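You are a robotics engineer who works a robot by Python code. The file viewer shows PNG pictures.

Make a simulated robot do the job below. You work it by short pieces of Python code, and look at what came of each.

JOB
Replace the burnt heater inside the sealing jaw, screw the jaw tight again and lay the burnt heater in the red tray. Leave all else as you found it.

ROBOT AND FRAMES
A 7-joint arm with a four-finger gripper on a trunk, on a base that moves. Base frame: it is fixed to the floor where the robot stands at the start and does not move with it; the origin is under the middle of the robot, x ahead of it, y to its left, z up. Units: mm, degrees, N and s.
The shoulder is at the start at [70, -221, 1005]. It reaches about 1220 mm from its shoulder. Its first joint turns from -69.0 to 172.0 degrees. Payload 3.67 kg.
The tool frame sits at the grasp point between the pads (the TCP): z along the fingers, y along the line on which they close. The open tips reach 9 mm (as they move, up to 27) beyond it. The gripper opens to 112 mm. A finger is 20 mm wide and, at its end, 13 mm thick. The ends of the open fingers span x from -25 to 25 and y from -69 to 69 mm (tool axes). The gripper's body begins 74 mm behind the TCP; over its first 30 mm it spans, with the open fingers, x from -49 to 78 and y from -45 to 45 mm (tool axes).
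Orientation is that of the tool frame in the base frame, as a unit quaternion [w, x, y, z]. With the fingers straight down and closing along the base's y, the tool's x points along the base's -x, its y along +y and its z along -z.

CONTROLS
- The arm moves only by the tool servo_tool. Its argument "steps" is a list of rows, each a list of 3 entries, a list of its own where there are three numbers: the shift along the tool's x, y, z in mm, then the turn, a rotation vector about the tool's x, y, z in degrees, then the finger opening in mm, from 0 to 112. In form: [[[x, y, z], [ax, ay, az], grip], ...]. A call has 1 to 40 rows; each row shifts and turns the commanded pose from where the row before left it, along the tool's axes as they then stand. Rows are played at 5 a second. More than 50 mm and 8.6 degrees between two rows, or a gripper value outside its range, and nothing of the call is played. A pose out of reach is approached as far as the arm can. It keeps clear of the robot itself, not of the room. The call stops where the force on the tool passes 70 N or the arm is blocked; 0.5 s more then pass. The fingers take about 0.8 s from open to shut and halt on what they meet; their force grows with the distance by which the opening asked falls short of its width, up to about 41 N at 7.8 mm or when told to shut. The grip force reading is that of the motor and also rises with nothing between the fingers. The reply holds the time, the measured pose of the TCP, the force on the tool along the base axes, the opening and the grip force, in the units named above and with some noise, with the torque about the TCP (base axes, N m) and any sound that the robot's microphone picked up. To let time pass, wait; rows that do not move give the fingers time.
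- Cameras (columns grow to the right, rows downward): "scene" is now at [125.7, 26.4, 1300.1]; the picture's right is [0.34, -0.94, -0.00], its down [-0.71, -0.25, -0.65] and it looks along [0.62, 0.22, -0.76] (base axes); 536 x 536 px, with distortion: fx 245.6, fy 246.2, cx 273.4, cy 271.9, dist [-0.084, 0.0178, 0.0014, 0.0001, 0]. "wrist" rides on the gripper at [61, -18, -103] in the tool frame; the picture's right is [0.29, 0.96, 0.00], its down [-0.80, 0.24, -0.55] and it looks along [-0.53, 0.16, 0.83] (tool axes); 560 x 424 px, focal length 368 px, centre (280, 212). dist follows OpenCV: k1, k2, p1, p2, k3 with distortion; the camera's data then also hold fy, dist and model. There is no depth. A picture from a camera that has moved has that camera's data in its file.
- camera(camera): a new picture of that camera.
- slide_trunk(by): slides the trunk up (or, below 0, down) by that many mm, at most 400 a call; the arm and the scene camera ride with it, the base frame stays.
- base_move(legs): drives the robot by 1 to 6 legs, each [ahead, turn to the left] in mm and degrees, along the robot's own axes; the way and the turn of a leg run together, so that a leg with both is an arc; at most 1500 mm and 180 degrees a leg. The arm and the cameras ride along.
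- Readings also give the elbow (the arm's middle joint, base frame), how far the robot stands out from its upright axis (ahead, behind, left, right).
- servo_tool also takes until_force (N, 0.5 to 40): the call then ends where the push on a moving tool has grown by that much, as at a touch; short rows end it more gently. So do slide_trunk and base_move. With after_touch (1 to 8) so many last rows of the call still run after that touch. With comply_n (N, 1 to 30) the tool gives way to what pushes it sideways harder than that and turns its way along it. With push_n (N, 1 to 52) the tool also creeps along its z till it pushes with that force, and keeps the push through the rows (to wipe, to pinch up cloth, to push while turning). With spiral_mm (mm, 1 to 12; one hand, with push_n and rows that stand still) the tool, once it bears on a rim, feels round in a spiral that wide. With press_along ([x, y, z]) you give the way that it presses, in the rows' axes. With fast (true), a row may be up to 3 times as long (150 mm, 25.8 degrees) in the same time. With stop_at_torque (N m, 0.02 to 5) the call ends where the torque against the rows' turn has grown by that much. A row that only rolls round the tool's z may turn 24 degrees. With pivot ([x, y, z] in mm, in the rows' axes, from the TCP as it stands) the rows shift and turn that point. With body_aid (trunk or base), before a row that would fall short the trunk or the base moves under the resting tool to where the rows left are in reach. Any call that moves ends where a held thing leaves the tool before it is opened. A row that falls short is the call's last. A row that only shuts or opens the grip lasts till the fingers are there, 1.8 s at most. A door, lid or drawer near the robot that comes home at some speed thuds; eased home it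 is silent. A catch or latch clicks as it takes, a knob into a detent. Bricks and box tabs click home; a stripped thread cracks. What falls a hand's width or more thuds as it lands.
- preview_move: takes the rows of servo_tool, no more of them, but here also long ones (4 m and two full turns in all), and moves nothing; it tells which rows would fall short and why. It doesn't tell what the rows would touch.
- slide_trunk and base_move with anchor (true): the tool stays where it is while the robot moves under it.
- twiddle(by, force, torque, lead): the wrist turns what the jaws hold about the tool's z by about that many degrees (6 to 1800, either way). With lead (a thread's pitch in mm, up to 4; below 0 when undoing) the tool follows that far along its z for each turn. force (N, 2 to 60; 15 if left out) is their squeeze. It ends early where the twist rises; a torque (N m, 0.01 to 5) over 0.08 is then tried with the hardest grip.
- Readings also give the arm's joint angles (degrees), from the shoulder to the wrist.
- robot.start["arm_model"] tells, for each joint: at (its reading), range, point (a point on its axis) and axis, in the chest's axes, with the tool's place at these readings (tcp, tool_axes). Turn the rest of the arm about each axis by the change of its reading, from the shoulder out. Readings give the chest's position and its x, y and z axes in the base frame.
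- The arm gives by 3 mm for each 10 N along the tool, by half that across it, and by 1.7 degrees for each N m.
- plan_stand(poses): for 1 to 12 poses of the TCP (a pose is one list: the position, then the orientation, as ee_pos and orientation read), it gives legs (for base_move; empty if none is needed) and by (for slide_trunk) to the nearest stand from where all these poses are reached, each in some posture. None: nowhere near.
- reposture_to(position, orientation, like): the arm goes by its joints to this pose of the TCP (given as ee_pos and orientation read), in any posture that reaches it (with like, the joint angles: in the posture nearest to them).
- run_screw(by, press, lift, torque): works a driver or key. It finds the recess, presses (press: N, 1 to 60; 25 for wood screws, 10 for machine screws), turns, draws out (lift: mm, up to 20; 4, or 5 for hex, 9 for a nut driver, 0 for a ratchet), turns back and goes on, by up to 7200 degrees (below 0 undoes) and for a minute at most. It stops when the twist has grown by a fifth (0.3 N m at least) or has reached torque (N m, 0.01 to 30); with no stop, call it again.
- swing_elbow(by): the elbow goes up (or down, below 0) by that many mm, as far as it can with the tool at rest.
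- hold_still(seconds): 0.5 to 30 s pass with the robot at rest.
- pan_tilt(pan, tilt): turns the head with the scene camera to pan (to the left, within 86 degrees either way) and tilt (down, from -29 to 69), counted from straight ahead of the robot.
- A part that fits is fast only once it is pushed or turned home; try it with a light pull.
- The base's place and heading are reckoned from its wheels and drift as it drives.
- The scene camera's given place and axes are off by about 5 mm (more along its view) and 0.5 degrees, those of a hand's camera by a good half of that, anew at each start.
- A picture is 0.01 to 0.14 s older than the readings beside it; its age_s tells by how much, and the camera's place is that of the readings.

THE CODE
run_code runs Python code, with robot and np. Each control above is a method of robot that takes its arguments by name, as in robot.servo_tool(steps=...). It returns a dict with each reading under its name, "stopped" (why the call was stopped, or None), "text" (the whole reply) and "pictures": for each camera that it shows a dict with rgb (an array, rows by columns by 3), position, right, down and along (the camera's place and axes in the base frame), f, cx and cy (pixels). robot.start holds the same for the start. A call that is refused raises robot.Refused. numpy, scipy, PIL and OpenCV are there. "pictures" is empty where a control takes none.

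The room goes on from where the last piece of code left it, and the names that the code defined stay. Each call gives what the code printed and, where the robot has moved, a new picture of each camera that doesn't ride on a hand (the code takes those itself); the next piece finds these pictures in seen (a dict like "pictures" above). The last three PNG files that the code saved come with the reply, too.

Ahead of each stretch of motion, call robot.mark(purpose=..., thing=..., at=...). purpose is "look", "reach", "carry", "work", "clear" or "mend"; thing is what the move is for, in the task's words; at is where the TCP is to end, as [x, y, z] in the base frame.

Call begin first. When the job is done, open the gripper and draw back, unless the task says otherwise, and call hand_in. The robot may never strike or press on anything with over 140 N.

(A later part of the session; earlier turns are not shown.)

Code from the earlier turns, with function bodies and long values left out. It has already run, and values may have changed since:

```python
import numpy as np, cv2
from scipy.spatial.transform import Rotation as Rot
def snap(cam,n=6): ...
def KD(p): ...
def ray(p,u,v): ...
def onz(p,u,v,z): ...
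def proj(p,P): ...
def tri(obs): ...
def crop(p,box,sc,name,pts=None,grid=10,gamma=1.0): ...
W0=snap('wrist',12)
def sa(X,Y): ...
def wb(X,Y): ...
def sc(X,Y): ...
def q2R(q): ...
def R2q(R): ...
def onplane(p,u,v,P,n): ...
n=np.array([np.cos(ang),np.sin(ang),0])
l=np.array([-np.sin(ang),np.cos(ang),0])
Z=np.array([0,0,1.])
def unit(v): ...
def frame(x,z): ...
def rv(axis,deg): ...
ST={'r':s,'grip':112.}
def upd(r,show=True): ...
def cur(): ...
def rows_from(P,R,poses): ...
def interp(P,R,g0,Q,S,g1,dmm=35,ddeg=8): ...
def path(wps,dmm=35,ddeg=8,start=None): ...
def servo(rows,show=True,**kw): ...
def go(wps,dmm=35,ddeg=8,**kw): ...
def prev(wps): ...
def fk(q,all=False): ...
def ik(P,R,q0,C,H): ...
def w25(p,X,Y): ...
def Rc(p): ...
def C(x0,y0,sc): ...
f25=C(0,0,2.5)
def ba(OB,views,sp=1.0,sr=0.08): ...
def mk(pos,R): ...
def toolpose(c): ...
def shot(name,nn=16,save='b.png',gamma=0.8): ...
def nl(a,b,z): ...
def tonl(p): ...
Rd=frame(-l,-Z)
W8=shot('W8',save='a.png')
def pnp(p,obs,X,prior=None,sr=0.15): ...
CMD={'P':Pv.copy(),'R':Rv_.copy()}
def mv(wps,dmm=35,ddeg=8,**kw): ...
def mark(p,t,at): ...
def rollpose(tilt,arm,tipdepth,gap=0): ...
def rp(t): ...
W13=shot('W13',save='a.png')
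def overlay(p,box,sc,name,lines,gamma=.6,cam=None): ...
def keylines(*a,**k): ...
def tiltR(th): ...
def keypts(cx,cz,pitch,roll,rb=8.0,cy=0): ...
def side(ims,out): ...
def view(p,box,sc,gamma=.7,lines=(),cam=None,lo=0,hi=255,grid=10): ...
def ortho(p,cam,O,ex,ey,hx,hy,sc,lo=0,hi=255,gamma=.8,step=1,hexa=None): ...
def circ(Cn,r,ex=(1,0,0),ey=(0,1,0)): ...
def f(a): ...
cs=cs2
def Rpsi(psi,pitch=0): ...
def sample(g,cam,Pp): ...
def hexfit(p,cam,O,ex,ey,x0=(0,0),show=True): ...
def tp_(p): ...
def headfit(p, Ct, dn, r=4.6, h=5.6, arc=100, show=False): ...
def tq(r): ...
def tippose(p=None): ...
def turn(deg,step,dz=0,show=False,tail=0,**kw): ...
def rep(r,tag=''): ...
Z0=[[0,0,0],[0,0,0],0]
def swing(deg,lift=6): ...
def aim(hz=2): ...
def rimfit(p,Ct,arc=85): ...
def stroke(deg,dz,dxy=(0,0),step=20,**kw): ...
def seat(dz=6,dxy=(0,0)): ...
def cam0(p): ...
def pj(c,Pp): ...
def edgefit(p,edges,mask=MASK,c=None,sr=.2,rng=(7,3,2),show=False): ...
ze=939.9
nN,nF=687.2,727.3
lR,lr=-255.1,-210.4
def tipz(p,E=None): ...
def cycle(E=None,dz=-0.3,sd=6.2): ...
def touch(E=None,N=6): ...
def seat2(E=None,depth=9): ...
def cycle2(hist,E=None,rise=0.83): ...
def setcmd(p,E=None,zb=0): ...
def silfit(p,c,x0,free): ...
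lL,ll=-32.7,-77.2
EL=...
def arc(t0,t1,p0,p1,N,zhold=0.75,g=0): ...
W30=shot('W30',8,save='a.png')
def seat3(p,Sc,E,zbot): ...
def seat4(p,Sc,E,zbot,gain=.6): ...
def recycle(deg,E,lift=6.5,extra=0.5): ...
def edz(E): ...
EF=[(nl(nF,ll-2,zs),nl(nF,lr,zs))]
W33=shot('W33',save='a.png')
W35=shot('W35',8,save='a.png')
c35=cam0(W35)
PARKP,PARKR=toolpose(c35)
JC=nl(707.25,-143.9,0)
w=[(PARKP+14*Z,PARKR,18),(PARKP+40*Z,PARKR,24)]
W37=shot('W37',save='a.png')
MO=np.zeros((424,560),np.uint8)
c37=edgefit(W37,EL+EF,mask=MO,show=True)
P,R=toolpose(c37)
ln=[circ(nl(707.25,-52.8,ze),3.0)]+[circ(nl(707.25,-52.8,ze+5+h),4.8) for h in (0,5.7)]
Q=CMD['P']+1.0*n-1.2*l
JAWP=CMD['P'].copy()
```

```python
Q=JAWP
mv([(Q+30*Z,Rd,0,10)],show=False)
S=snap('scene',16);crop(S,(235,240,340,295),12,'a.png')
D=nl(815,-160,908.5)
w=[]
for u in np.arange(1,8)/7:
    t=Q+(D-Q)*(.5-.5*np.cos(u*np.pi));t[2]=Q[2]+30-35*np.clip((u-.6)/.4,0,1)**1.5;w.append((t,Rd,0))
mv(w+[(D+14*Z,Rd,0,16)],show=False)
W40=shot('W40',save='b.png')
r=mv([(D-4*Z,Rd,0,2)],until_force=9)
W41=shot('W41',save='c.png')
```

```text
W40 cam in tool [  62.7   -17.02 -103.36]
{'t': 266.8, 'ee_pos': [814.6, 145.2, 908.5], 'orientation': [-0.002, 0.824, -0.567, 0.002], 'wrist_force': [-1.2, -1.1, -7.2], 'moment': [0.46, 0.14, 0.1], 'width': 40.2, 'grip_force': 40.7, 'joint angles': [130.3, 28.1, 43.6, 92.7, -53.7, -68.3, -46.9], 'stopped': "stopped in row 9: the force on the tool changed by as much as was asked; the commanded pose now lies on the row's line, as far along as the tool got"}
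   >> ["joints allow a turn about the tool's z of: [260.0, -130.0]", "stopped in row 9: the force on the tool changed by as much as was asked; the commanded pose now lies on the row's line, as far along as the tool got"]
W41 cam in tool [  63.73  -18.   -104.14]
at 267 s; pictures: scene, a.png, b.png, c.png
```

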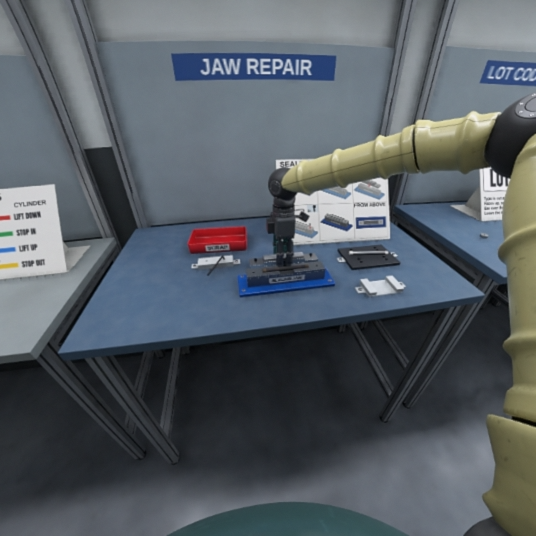

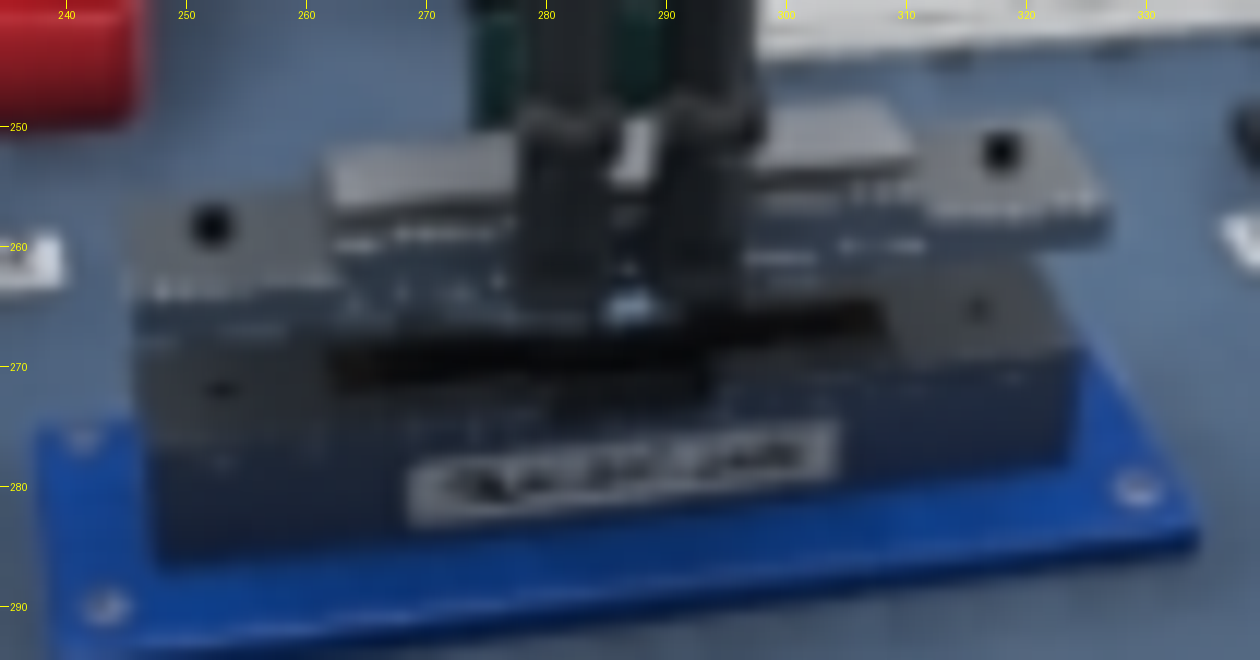

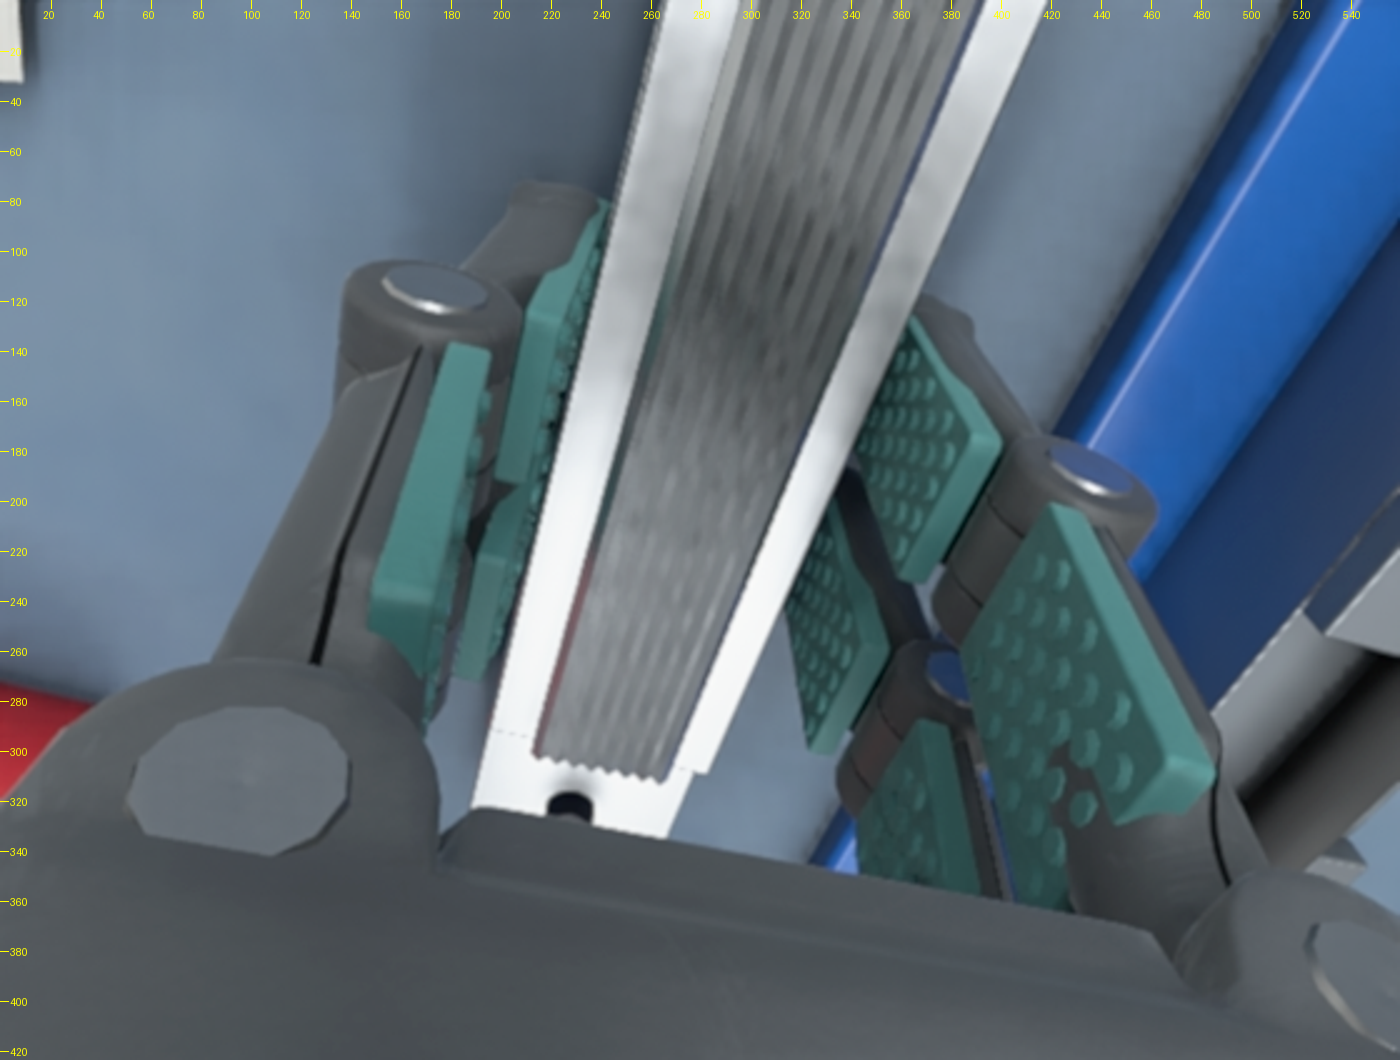

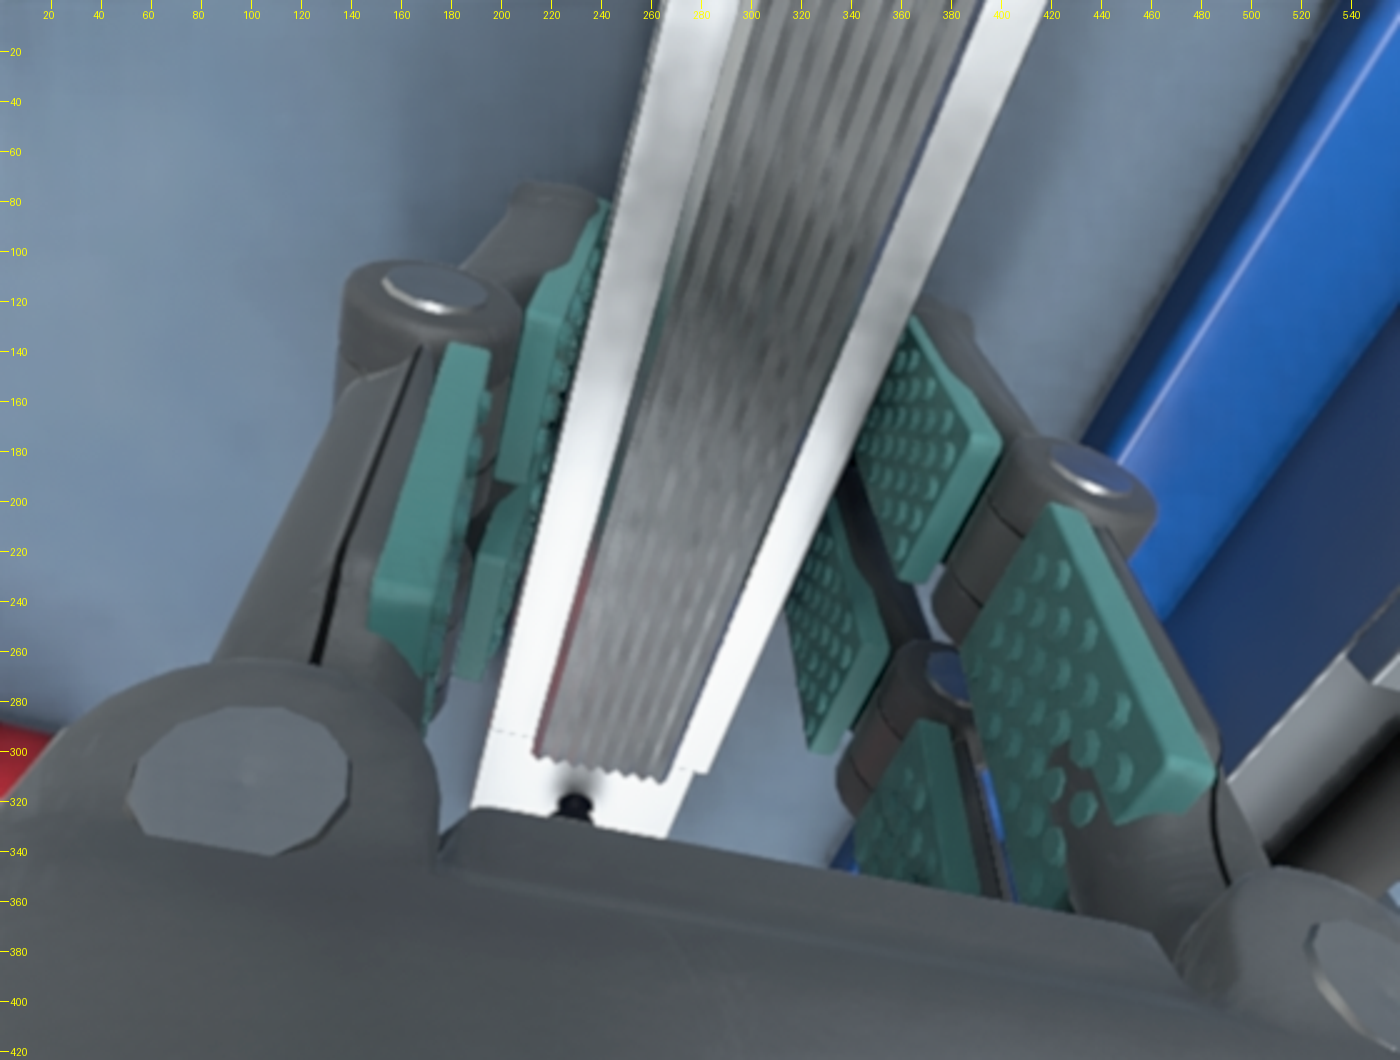

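```python
r=servo([[[0,0,1.8],[0,0,0],0],[[0,0,0],[0,0,0],56]])
W42=shot('W42',save=None);setcmd(W42);SETP=CMD['P'].copy();print(tonl(SETP))
mark('reach','burnt heater',JC+950*Z)
P=CMD['P'];T=JC+992*Z-8*l
w=[(P+25*Z,Rd,56),(P+55*Z,Rd,56)]
for u in np.arange(1,6)/5:
    t=P+(T-P)*np.sin(u*np.pi/2)**1.5;t[2]=P[2]+55+(T[2]-P[2]-55)*min(1,u*2);w.append((t,Rd,56-6*u))
mv(w,show=False)
W43=shot('W43',24,save='a.png')
S=snap('scene',16);crop(S,(235,240,340,295),12,'b.png')
```

```text
{'t': 268.1, 'ee_pos': [814.1, 145.4, 905.3], 'orientation': [-0.002, 0.824, -0.567, 0.002], 'wrist_force': [0.0, -0.5, 0.6], 'moment': [0.02, 0.01, 0.0], 'width': 55.8, 'grip_force': 0.1, 'joint angles': [130.2, 28.0, 43.4, 92.7, -53.7, -68.0, -46.9], 'stopped': None}
   >> ["joints allow a turn about the tool's z of: [270.0, -130.0]"]
W42 cam in tool [  62.82  -18.13 -103.84]
[ 811.63 -158.81  908.17]
W43 cam in tool [  62.88  -19.56 -102.43]
at 270 s; pictures: scene, a.png, b.png
```

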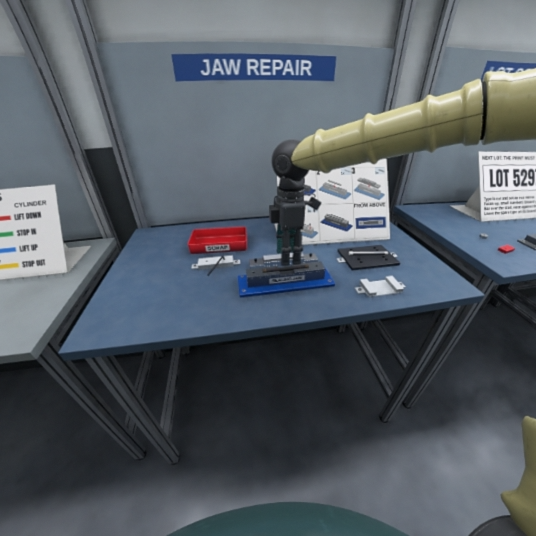

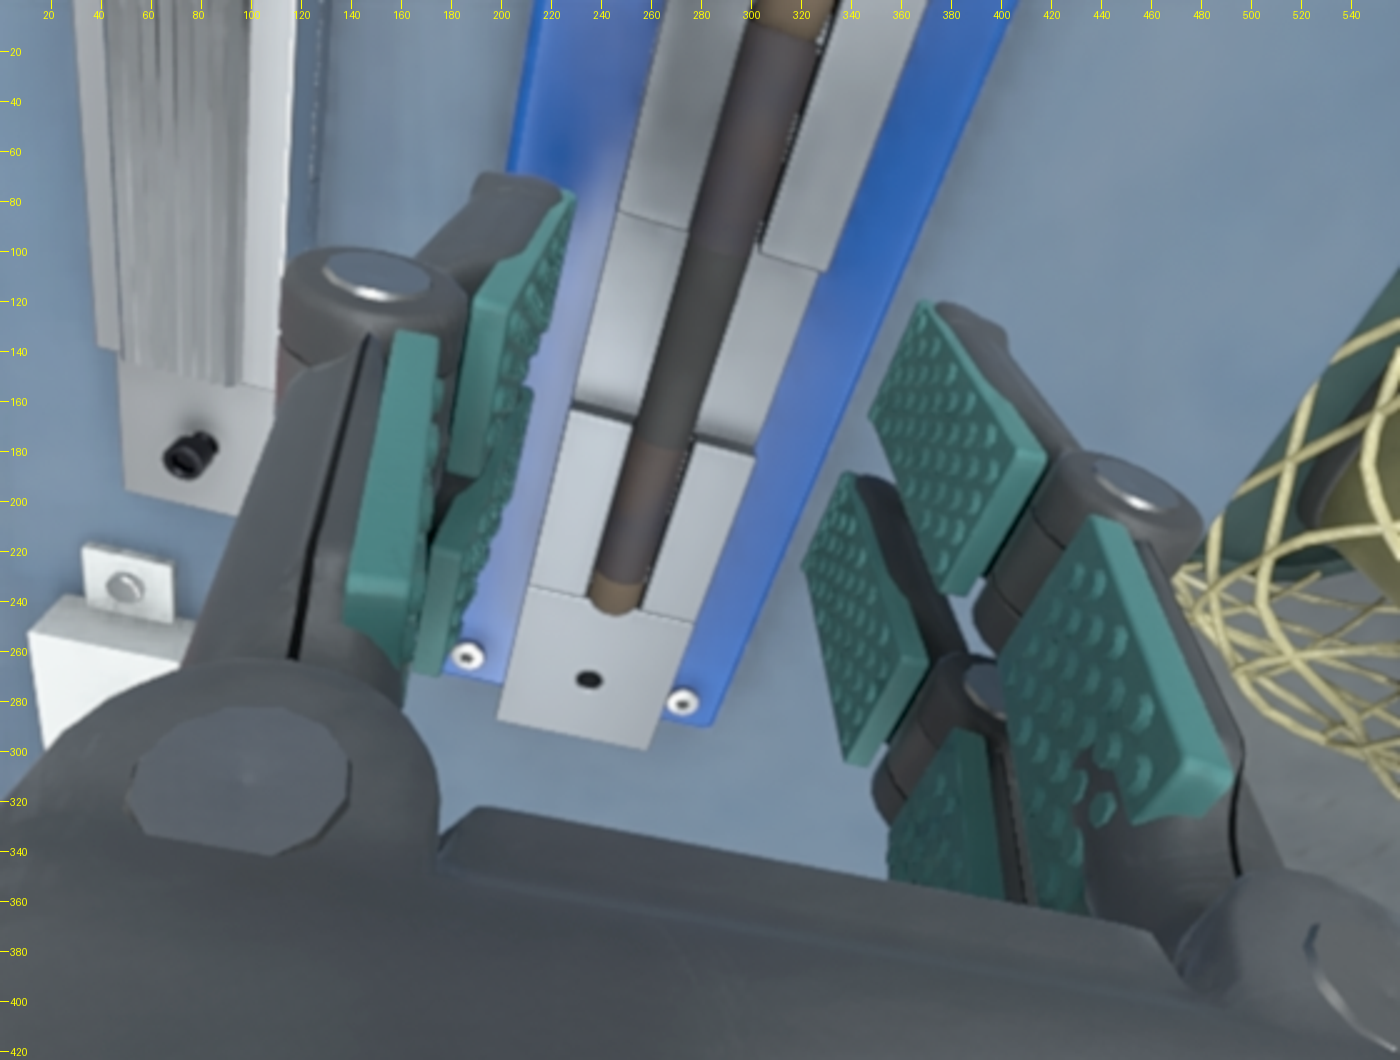

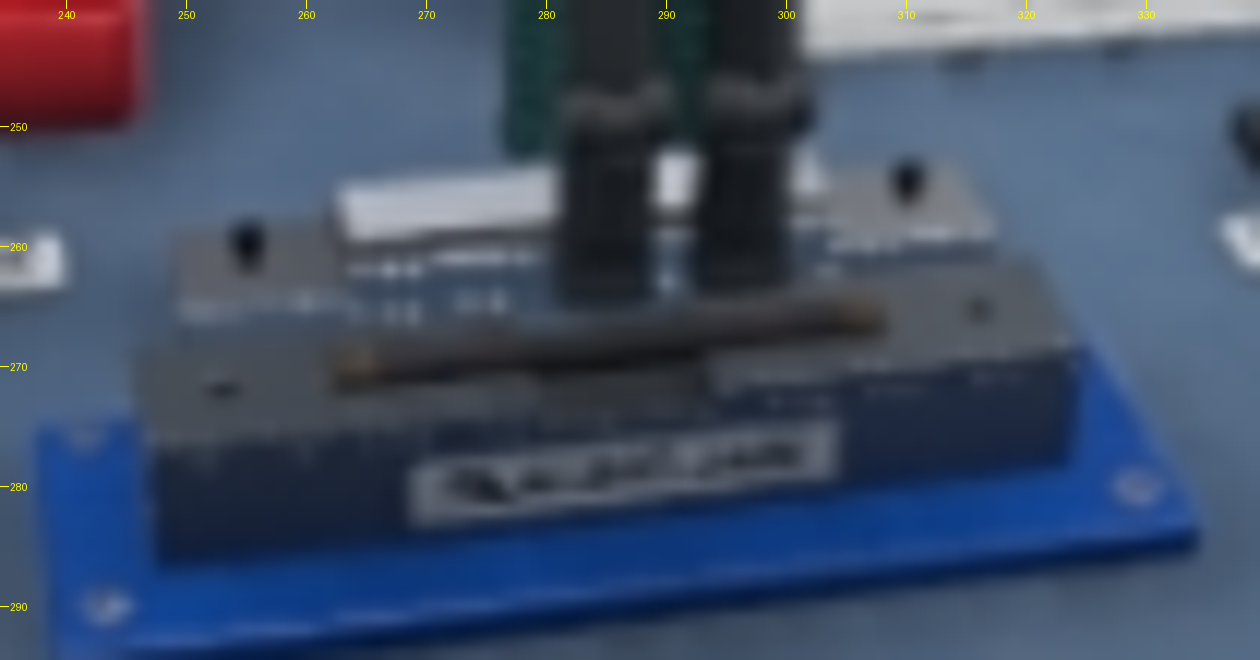

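```python
zb=927.7;zf=921.7
EB=[(nl(nN,lL,zb),nl(nF,lL,zb)),(nl(nF,lL,zb),nl(nF,-120,zb)),(nl(nN,lL,zb),nl(nN,-120,zb)),(nl(nF,-168,zb),nl(nF,lR,zb)),(nl(nN,-168,zb),nl(nN,lR,zb)),(nl(nN,lR,zb),nl(nF,lR,zb))]
M50=np.zeros((424,560),np.uint8);cv2.fillPoly(M50,[np.array([(0,0),(559,0),(559,150),(385,112),(362,116),(314,225),(330,330),(185,315),(190,230),(235,70),(185,60),(105,95),(70,255),(0,280)])],1)
c43=edgefit(W43,EB,mask=M50,show=True);P,R=toolpose(c43);print(tonl(P),tonl(CMD['P']),tonl(tp_(W43)[0]))
ortho(W43,c43,JC+zb*Z+25*l,-l,-n,92,26,7.5,step=5,gamma=.8).save('a.png')
for k,uv in dict(a=(618,210),b=(826,271),c=(569,411),d=(756,460),e=(529,585),f=(696,623),g=(690,232),h=(759,252),hole=(589,680)).items(): print(k,tonl(onz(c43,*f25(*uv),zb))-tonl(JC))
ortho(W13,cam0(W13),nl(785,-420,892),-l,-n,85,60,8,step=10).save('b.png')
ortho(W0,cs['W0'],nl(785,-440,892),-l,-n,105,65,6,step=10).save('c.png')
```

```text
edgefit [ 0.11 -1.94  5.44 -0.    0.01 -0.17] 182 {0: (24, -0.0), 1: (56, 0.08), 2: (54, -0.11), 3: (20, -0.06), 4: (28, 0.06)}
[ 707.65 -154.08  995.8 ] [ 707.25 -151.9   992.  ] [ 708.08 -152.29  990.35]
a [ 20.19 -23.25 927.7 ]
b [-20.   -23.37 927.7 ]
c [ 20.42  18.9  927.7 ]
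d [-20.15  19.02 927.7 ]
e [ 20.12  65.59 927.7 ]
f [-20.4   65.59 927.7 ]
g [  6.57 -23.14 927.7 ]
h [ -6.77 -23.22 927.7 ]
hole [  0.22  90.88 927.7 ]
at 270 s; pictures: a.png, b.png, c.png
```

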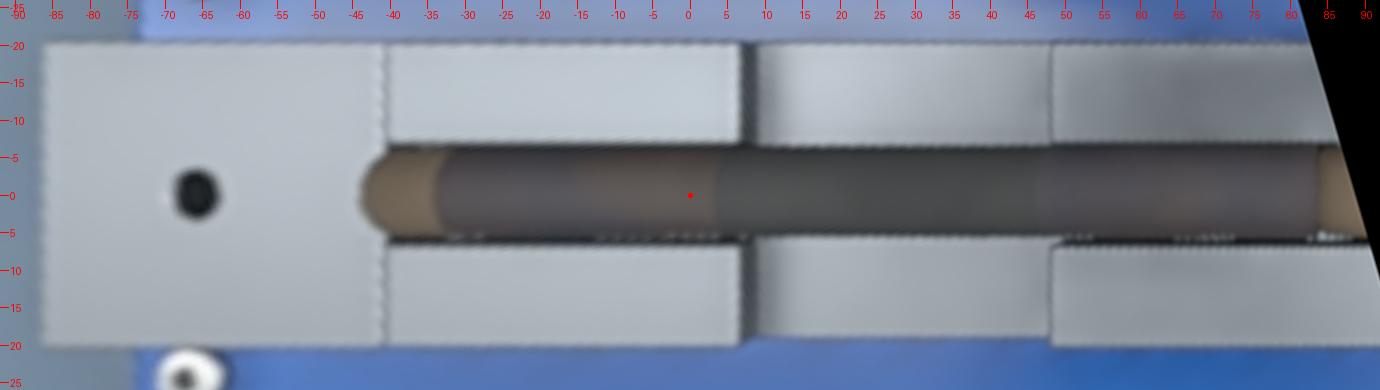

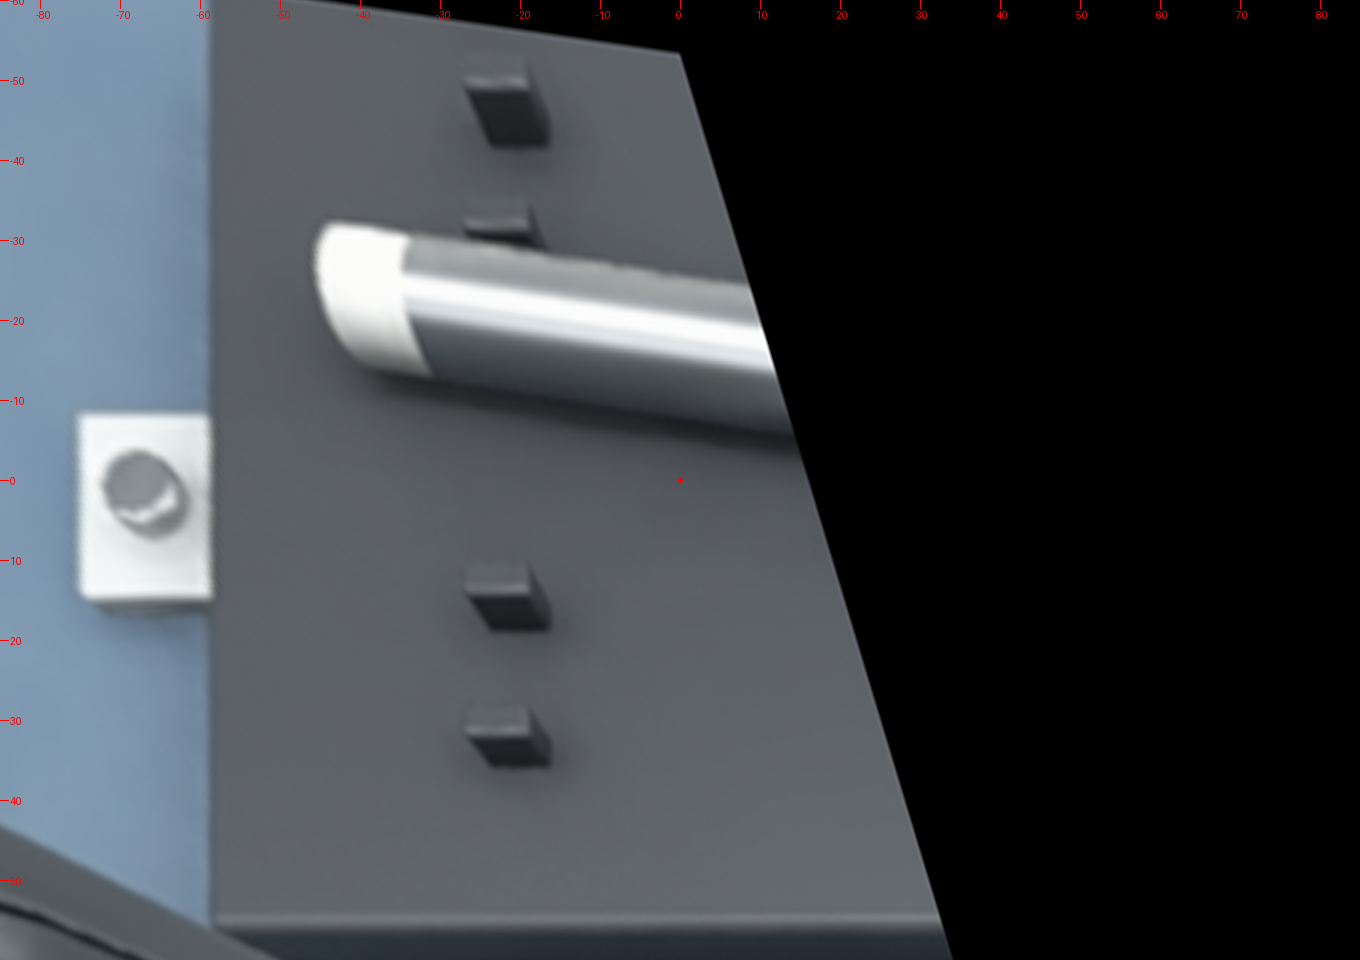

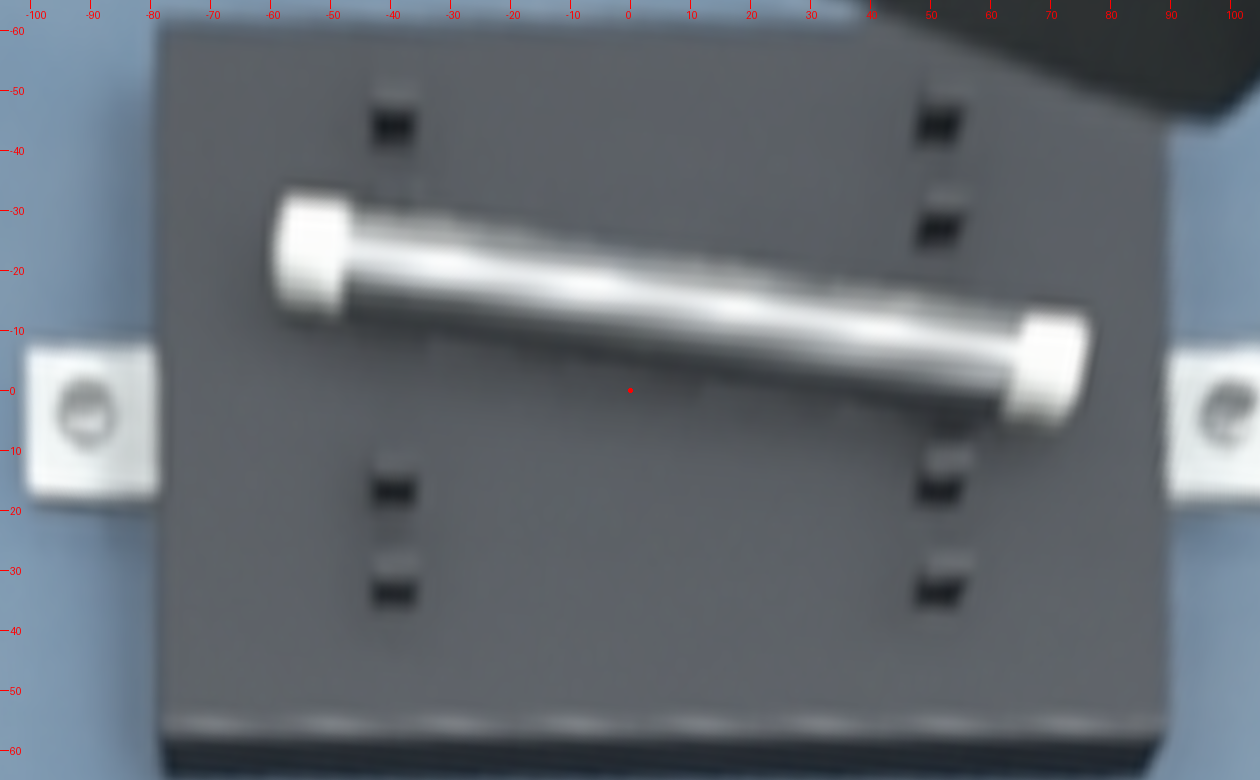

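```python
Rn_=Rpsi(0,-9);CORN=np.array([24.8,0,26.7])
CMD['P']=CMD['P']+0.5*n-0.8*l-1.0*Z
NP=JC-18.5*l+(zf+0.3)*Z-Rn_@CORN
mark('reach','burnt heater',NP)
mv([(NP+9*Z,Rn_,22,14)],show=False)
W44=shot('W44',save='a.png')
c=cam0(W44);P,R=toolpose(c);print(tonl(P+R@CORN)-tonl(JC))
ortho(W44,c,JC+zb*Z,-l,-n,60,26,11,step=5,gamma=.8).save('b.png')
```

```text
W44 cam in tool [  62.32  -18.87 -102.85]
[  0.16 -17.19 931.78]
at 271 s; pictures: scene, a.png, b.png
```

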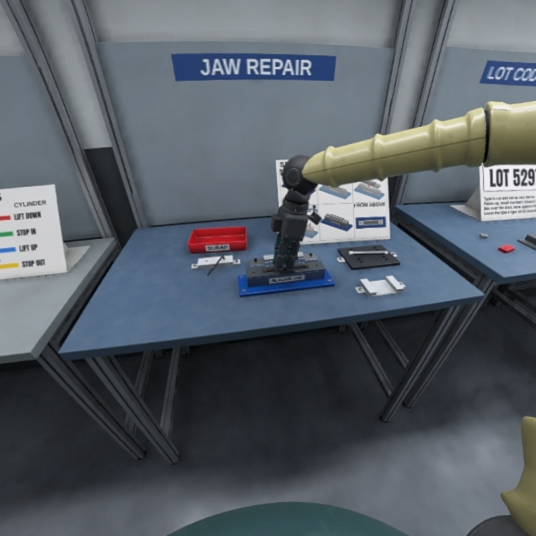

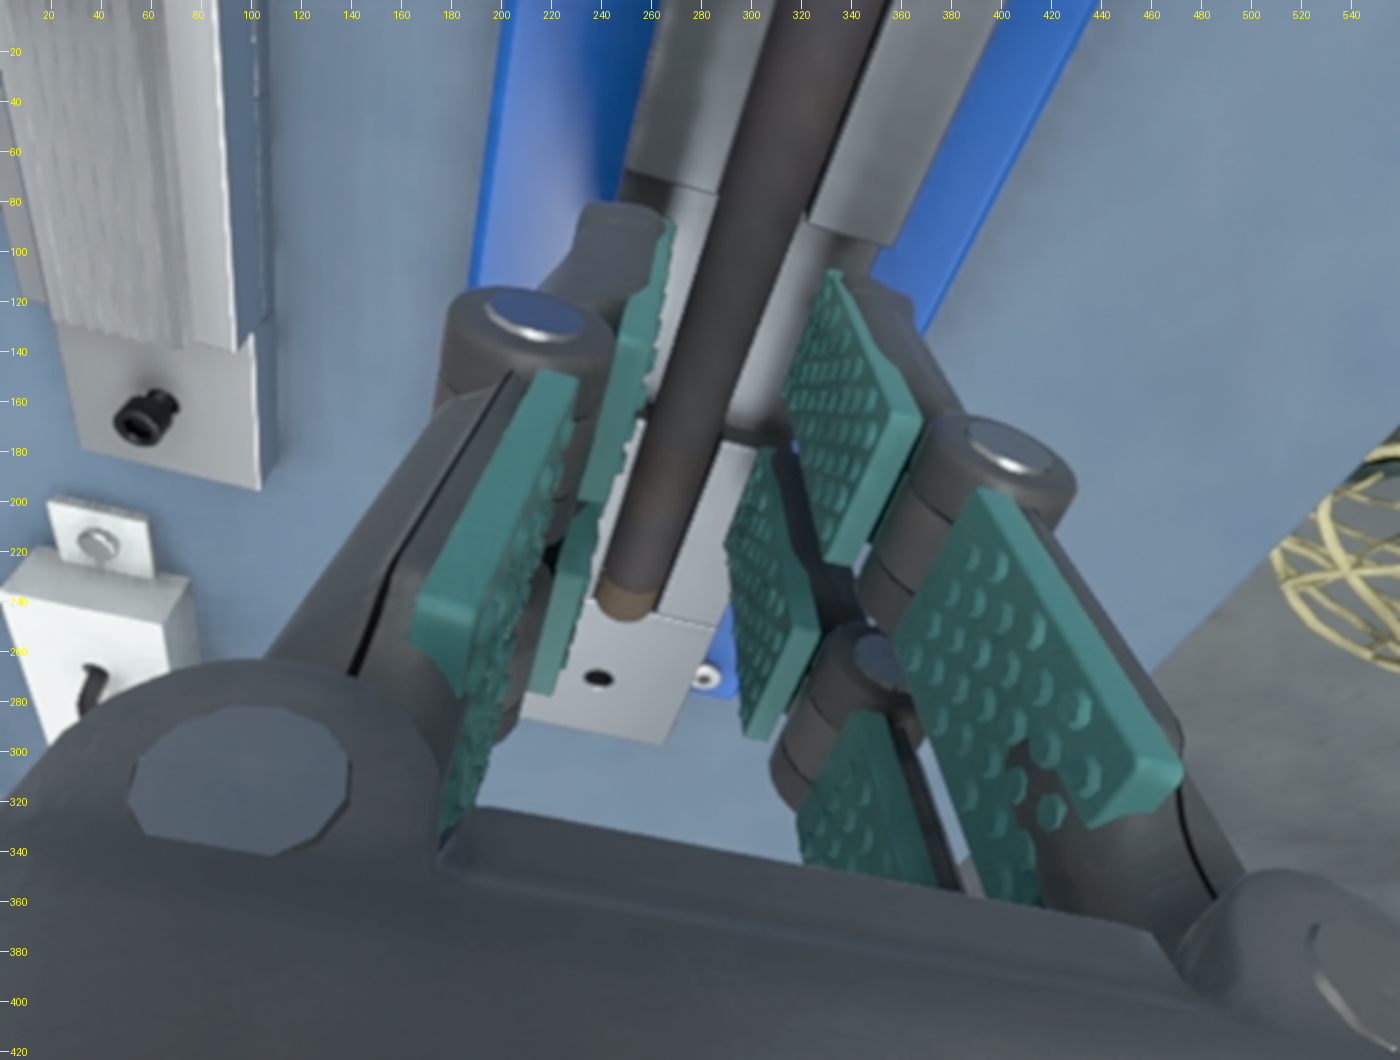

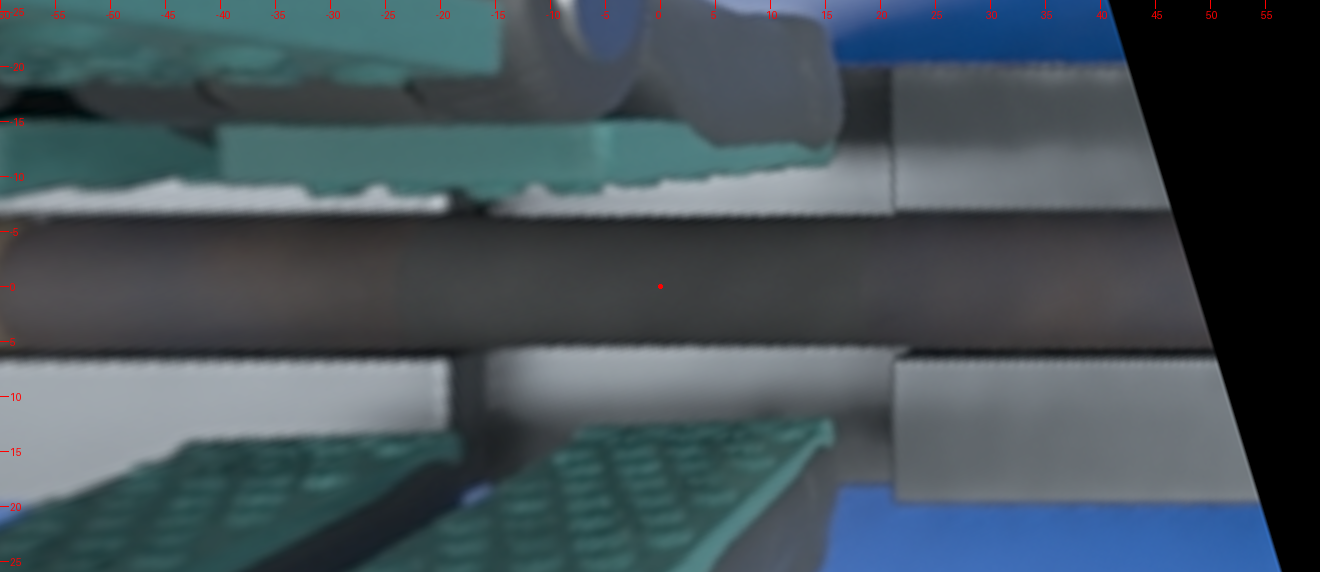

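```python
Q=CMD['P']-1.5*l+0.4*n
mv([(Q-3*Z,Rn_,19)],show=False)
r=mv([(Q-13*Z,Rn_,19,1.7)],until_force=4)
W45=shot('W45',8,save=None);P,R=tp_(W45);print(tonl(P+R@CORN)-tonl(JC))
r=servo([[[0,0,0],[0,0,0],14],[[0,0,0],[0,0,0],7.5],[[0,0,0],[0,0,0],7.5]])
W46=shot('W46',save='a.png')
```

```text
{'t': 273.0, 'ee_pos': [711.8, 122.8, 953.5], 'orientation': [-0.045, 0.821, -0.565, -0.066], 'wrist_force': [-0.3, 0.4, 1.2], 'moment': [0.0, 0.04, -0.03], 'width': 19.0, 'grip_force': 0.3, 'joint angles': [138.0, 36.7, 45.6, 107.5, -50.1, -64.2, -41.9], 'stopped': "stopped in row 5: the force on the tool changed by as much as was asked; the commanded pose now lies on the row's line, as far along as the tool got"}
   >> ["joints allow a turn about the tool's z of: [270.0, -140.0]", "stopped in row 5: the force on the tool changed by as much as was asked; the commanded pose now lies on the row's line, as far along as the tool got"]
W45 cam in tool [  62.58  -16.31 -102.49]
[ -0.62 -19.87 924.06]
{'t': 274.7, 'ee_pos': [711.3, 122.6, 953.3], 'orientation': [-0.047, 0.822, -0.564, -0.064], 'wrist_force': [0.3, -0.7, 0.0], 'moment': [0.08, 0.01, 0.0], 'width': 12.1, 'grip_force': 18.5, 'joint angles': [138.2, 36.7, 45.4, 107.8, -50.4, -63.9, -41.8], 'stopped': None}
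   >> ['mean force: [-0.34, -0.11, 0.58]', "joints allow a turn about the tool's z of: [270.0, -140.0]"]
W46 cam in tool [  62.86  -18.42 -102.54]
at 275 s; pictures: scene, a.png
```

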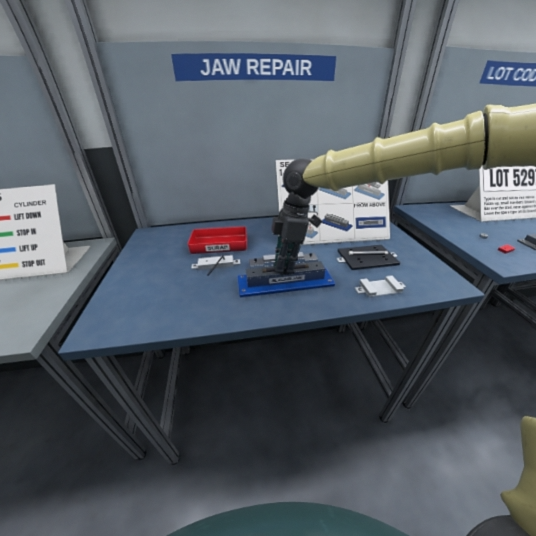

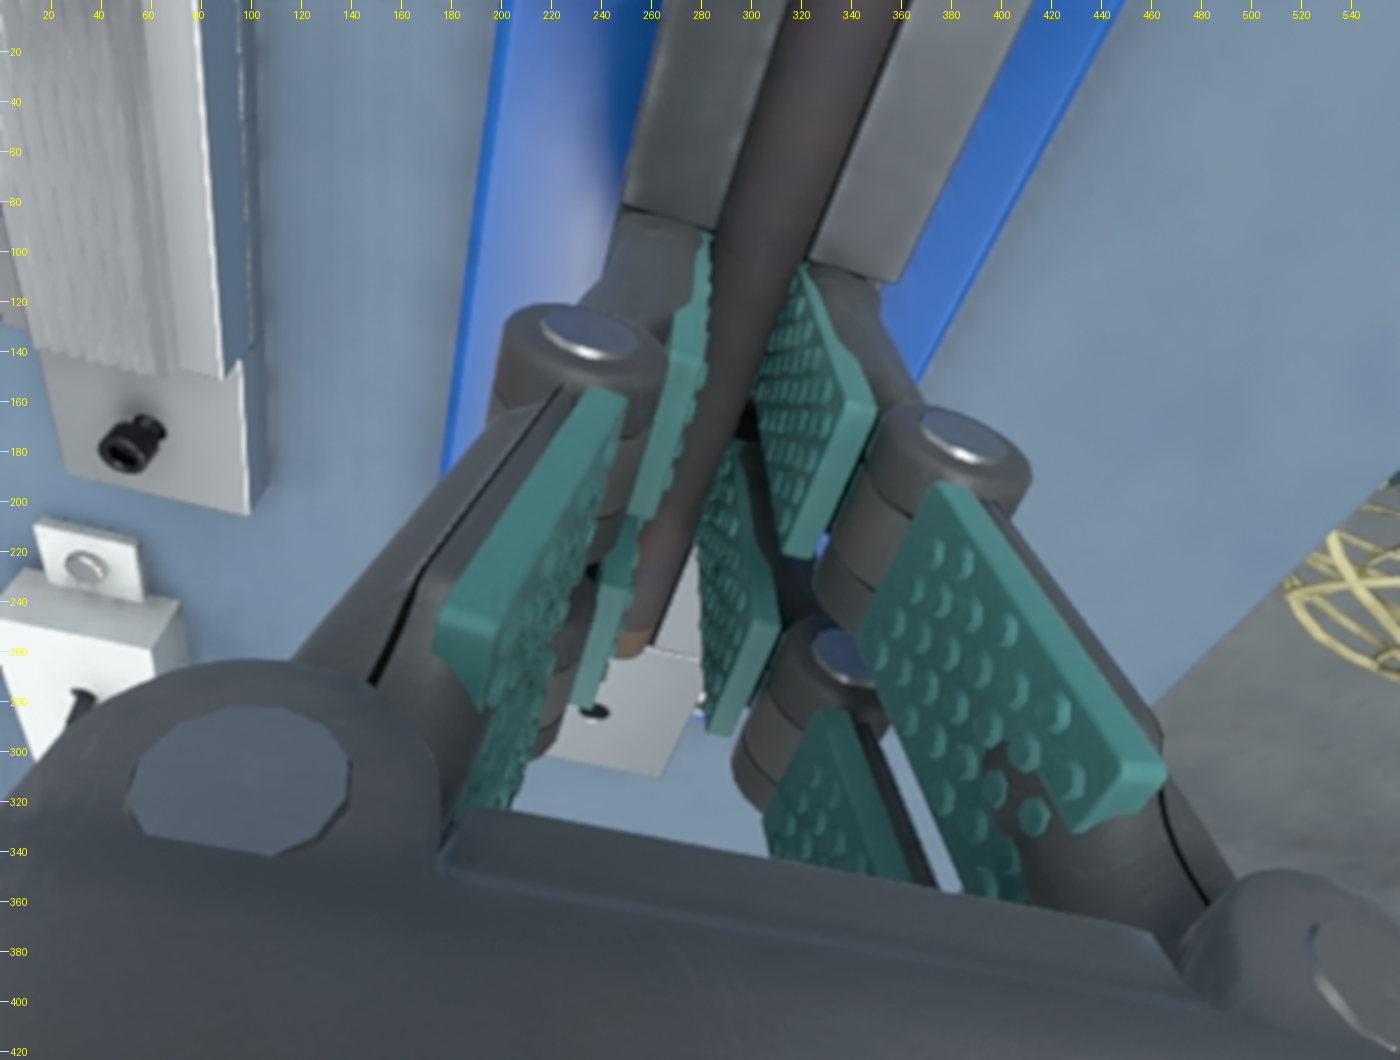

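```python
setcmd(W46);HP=CMD['P'].copy();CMD['R']=Rn_;GH=7.5
mark('carry','burnt heater',nl(965,45,912))
r=mv([(HP+5*Z,Rn_,GH,1.7)])
a=snap('wrist',4);r=upd(robot.hold_still(seconds=1));b=snap('wrist',4)
side([view(q,(225,0,385,320),3,gamma=.7,grid=20) for q in (W46,a,b)],'a.png')
c30=edgefit(W30,EL)
for nm,a_,b_ in [('trayNRrim',f25(1244,746),f25(795,822))]:
    x,e=tri([(c30,*a_),(cs['W1'],*b_)]);print(nm,tonl(x),e)
S=snap('scene',16);crop(S,(180,215,260,275),14,'b.png')
```

```text
{'t': 275.8, 'ee_pos': [709.4, 122.3, 956.8], 'orientation': [-0.046, 0.822, -0.564, -0.063], 'wrist_force': [0.3, -0.2, 0.0], 'moment': [0.01, 0.02, 0.02], 'width': 12.1, 'grip_force': 17.6, 'joint angles': [138.5, 36.6, 45.5, 107.7, -50.1, -64.2, -41.8], 'stopped': None}
   >> ["joints allow a turn about the tool's z of: [270.0, -140.0]"]
{'t': 276.8, 'ee_pos': [709.9, 122.1, 956.3], 'orientation': [-0.046, 0.822, -0.564, -0.063], 'wrist_force': [0.2, 0.0, -1.3], 'moment': [0.01, -0.01, 0.0], 'width': 12.1, 'grip_force': 18.2, 'joint angles': [138.5, 36.7, 45.5, 107.7, -50.1, -64.2, -41.9], 'stopped': None}
   >> ['mean force: [0.09, 0.01, -0.7]']
trayNRrim [912.74 -46.12 917.87] [1.81, 1.81]
at 277 s; pictures: scene, a.png, b.png
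```

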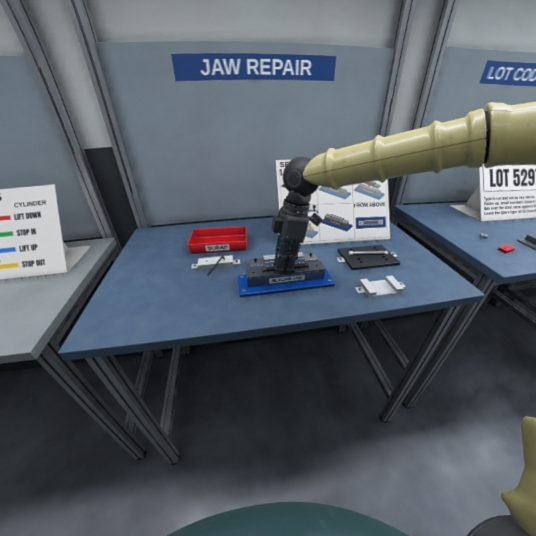

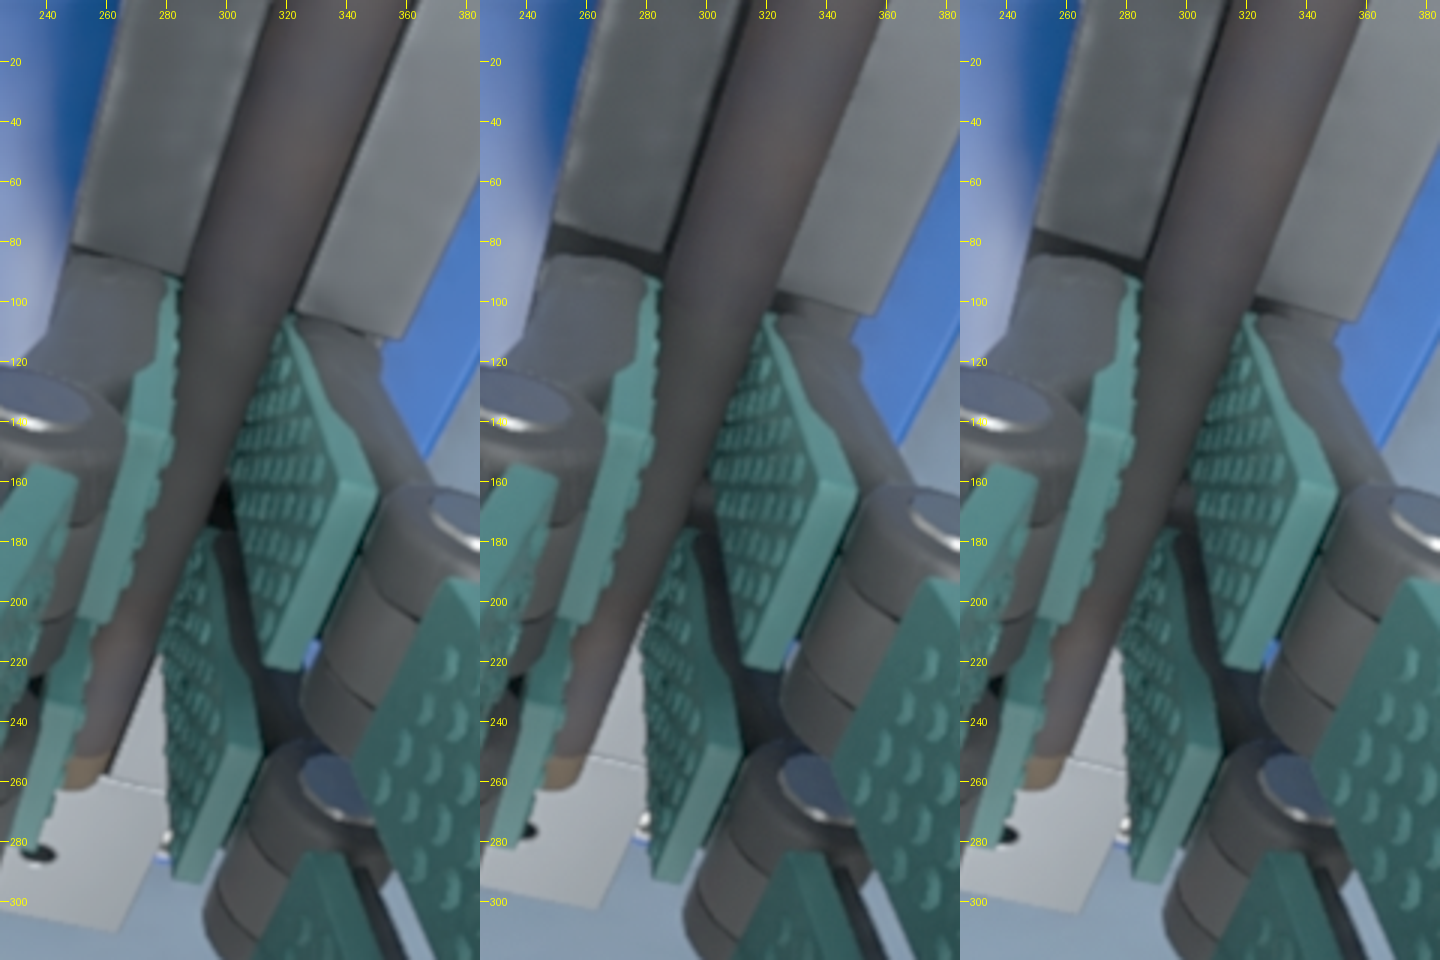

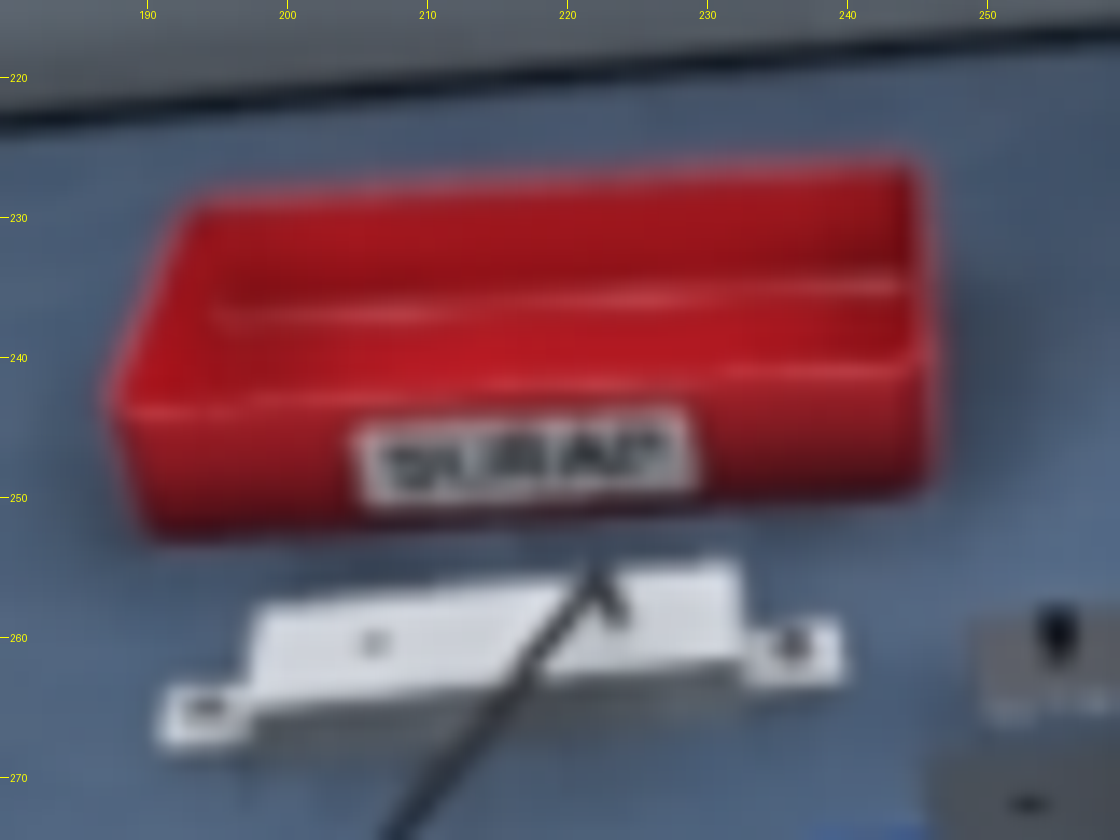

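```python
so=np.array([206.2,260.4])-proj(S,nl(836.5,84,898.5))[0];print(so,np.array([223.5,258.3])-proj(S,nl(836.5,27,898.5))[0])
TR=[onz(S,*(np.array(uv)-so),918.5) for uv in [(187.3,244),(246.3,241),(245.3,225.8),(193,228.8)]]
for t in TR: print(tonl(t))
print(tonl(onz(S,*(np.array((217,251.7))-so),879)))
TC=np.mean(TR,0)
hc=np.array([5,0,26.])
for tl in (0,12):
    Rt=rv(l,-tl)@Rn_;T=TC.copy();T[2]=888;print(tonl(Rt[:,2]))
    prev([(T+60*Z-Rt@hc,Rt),(T-Rt@hc,Rt)]);print(ik(T-Rt@hc,Rt,np.array(ST['r']['joint angles']),np.array([9.7,2.5,1003.2]),21.3))
```

```text
[ 0.41 -0.91] [-0.17 -1.34]
[922.03 149.67 918.5 ]
[906.78 -51.72 918.5 ]
[1032.11  -57.59  918.5 ]
[1042.74  142.39  918.5 ]
[919.96  53.7  879.  ]
[-0.    0.16 -0.99]
every row is in reach
(array([114.44,   4.26,  49.26,  51.05, -38.46, -74.47, -58.07]), np.float64(0.005725939548789708))
[ 0.21  0.16 -0.97]
every row is in reach
(array([118.86,   8.29,  48.89,  64.6 , -47.79, -59.5 , -50.95]), np.float64(0.0033573783911022667))
at 277 s; pictures: scene
```

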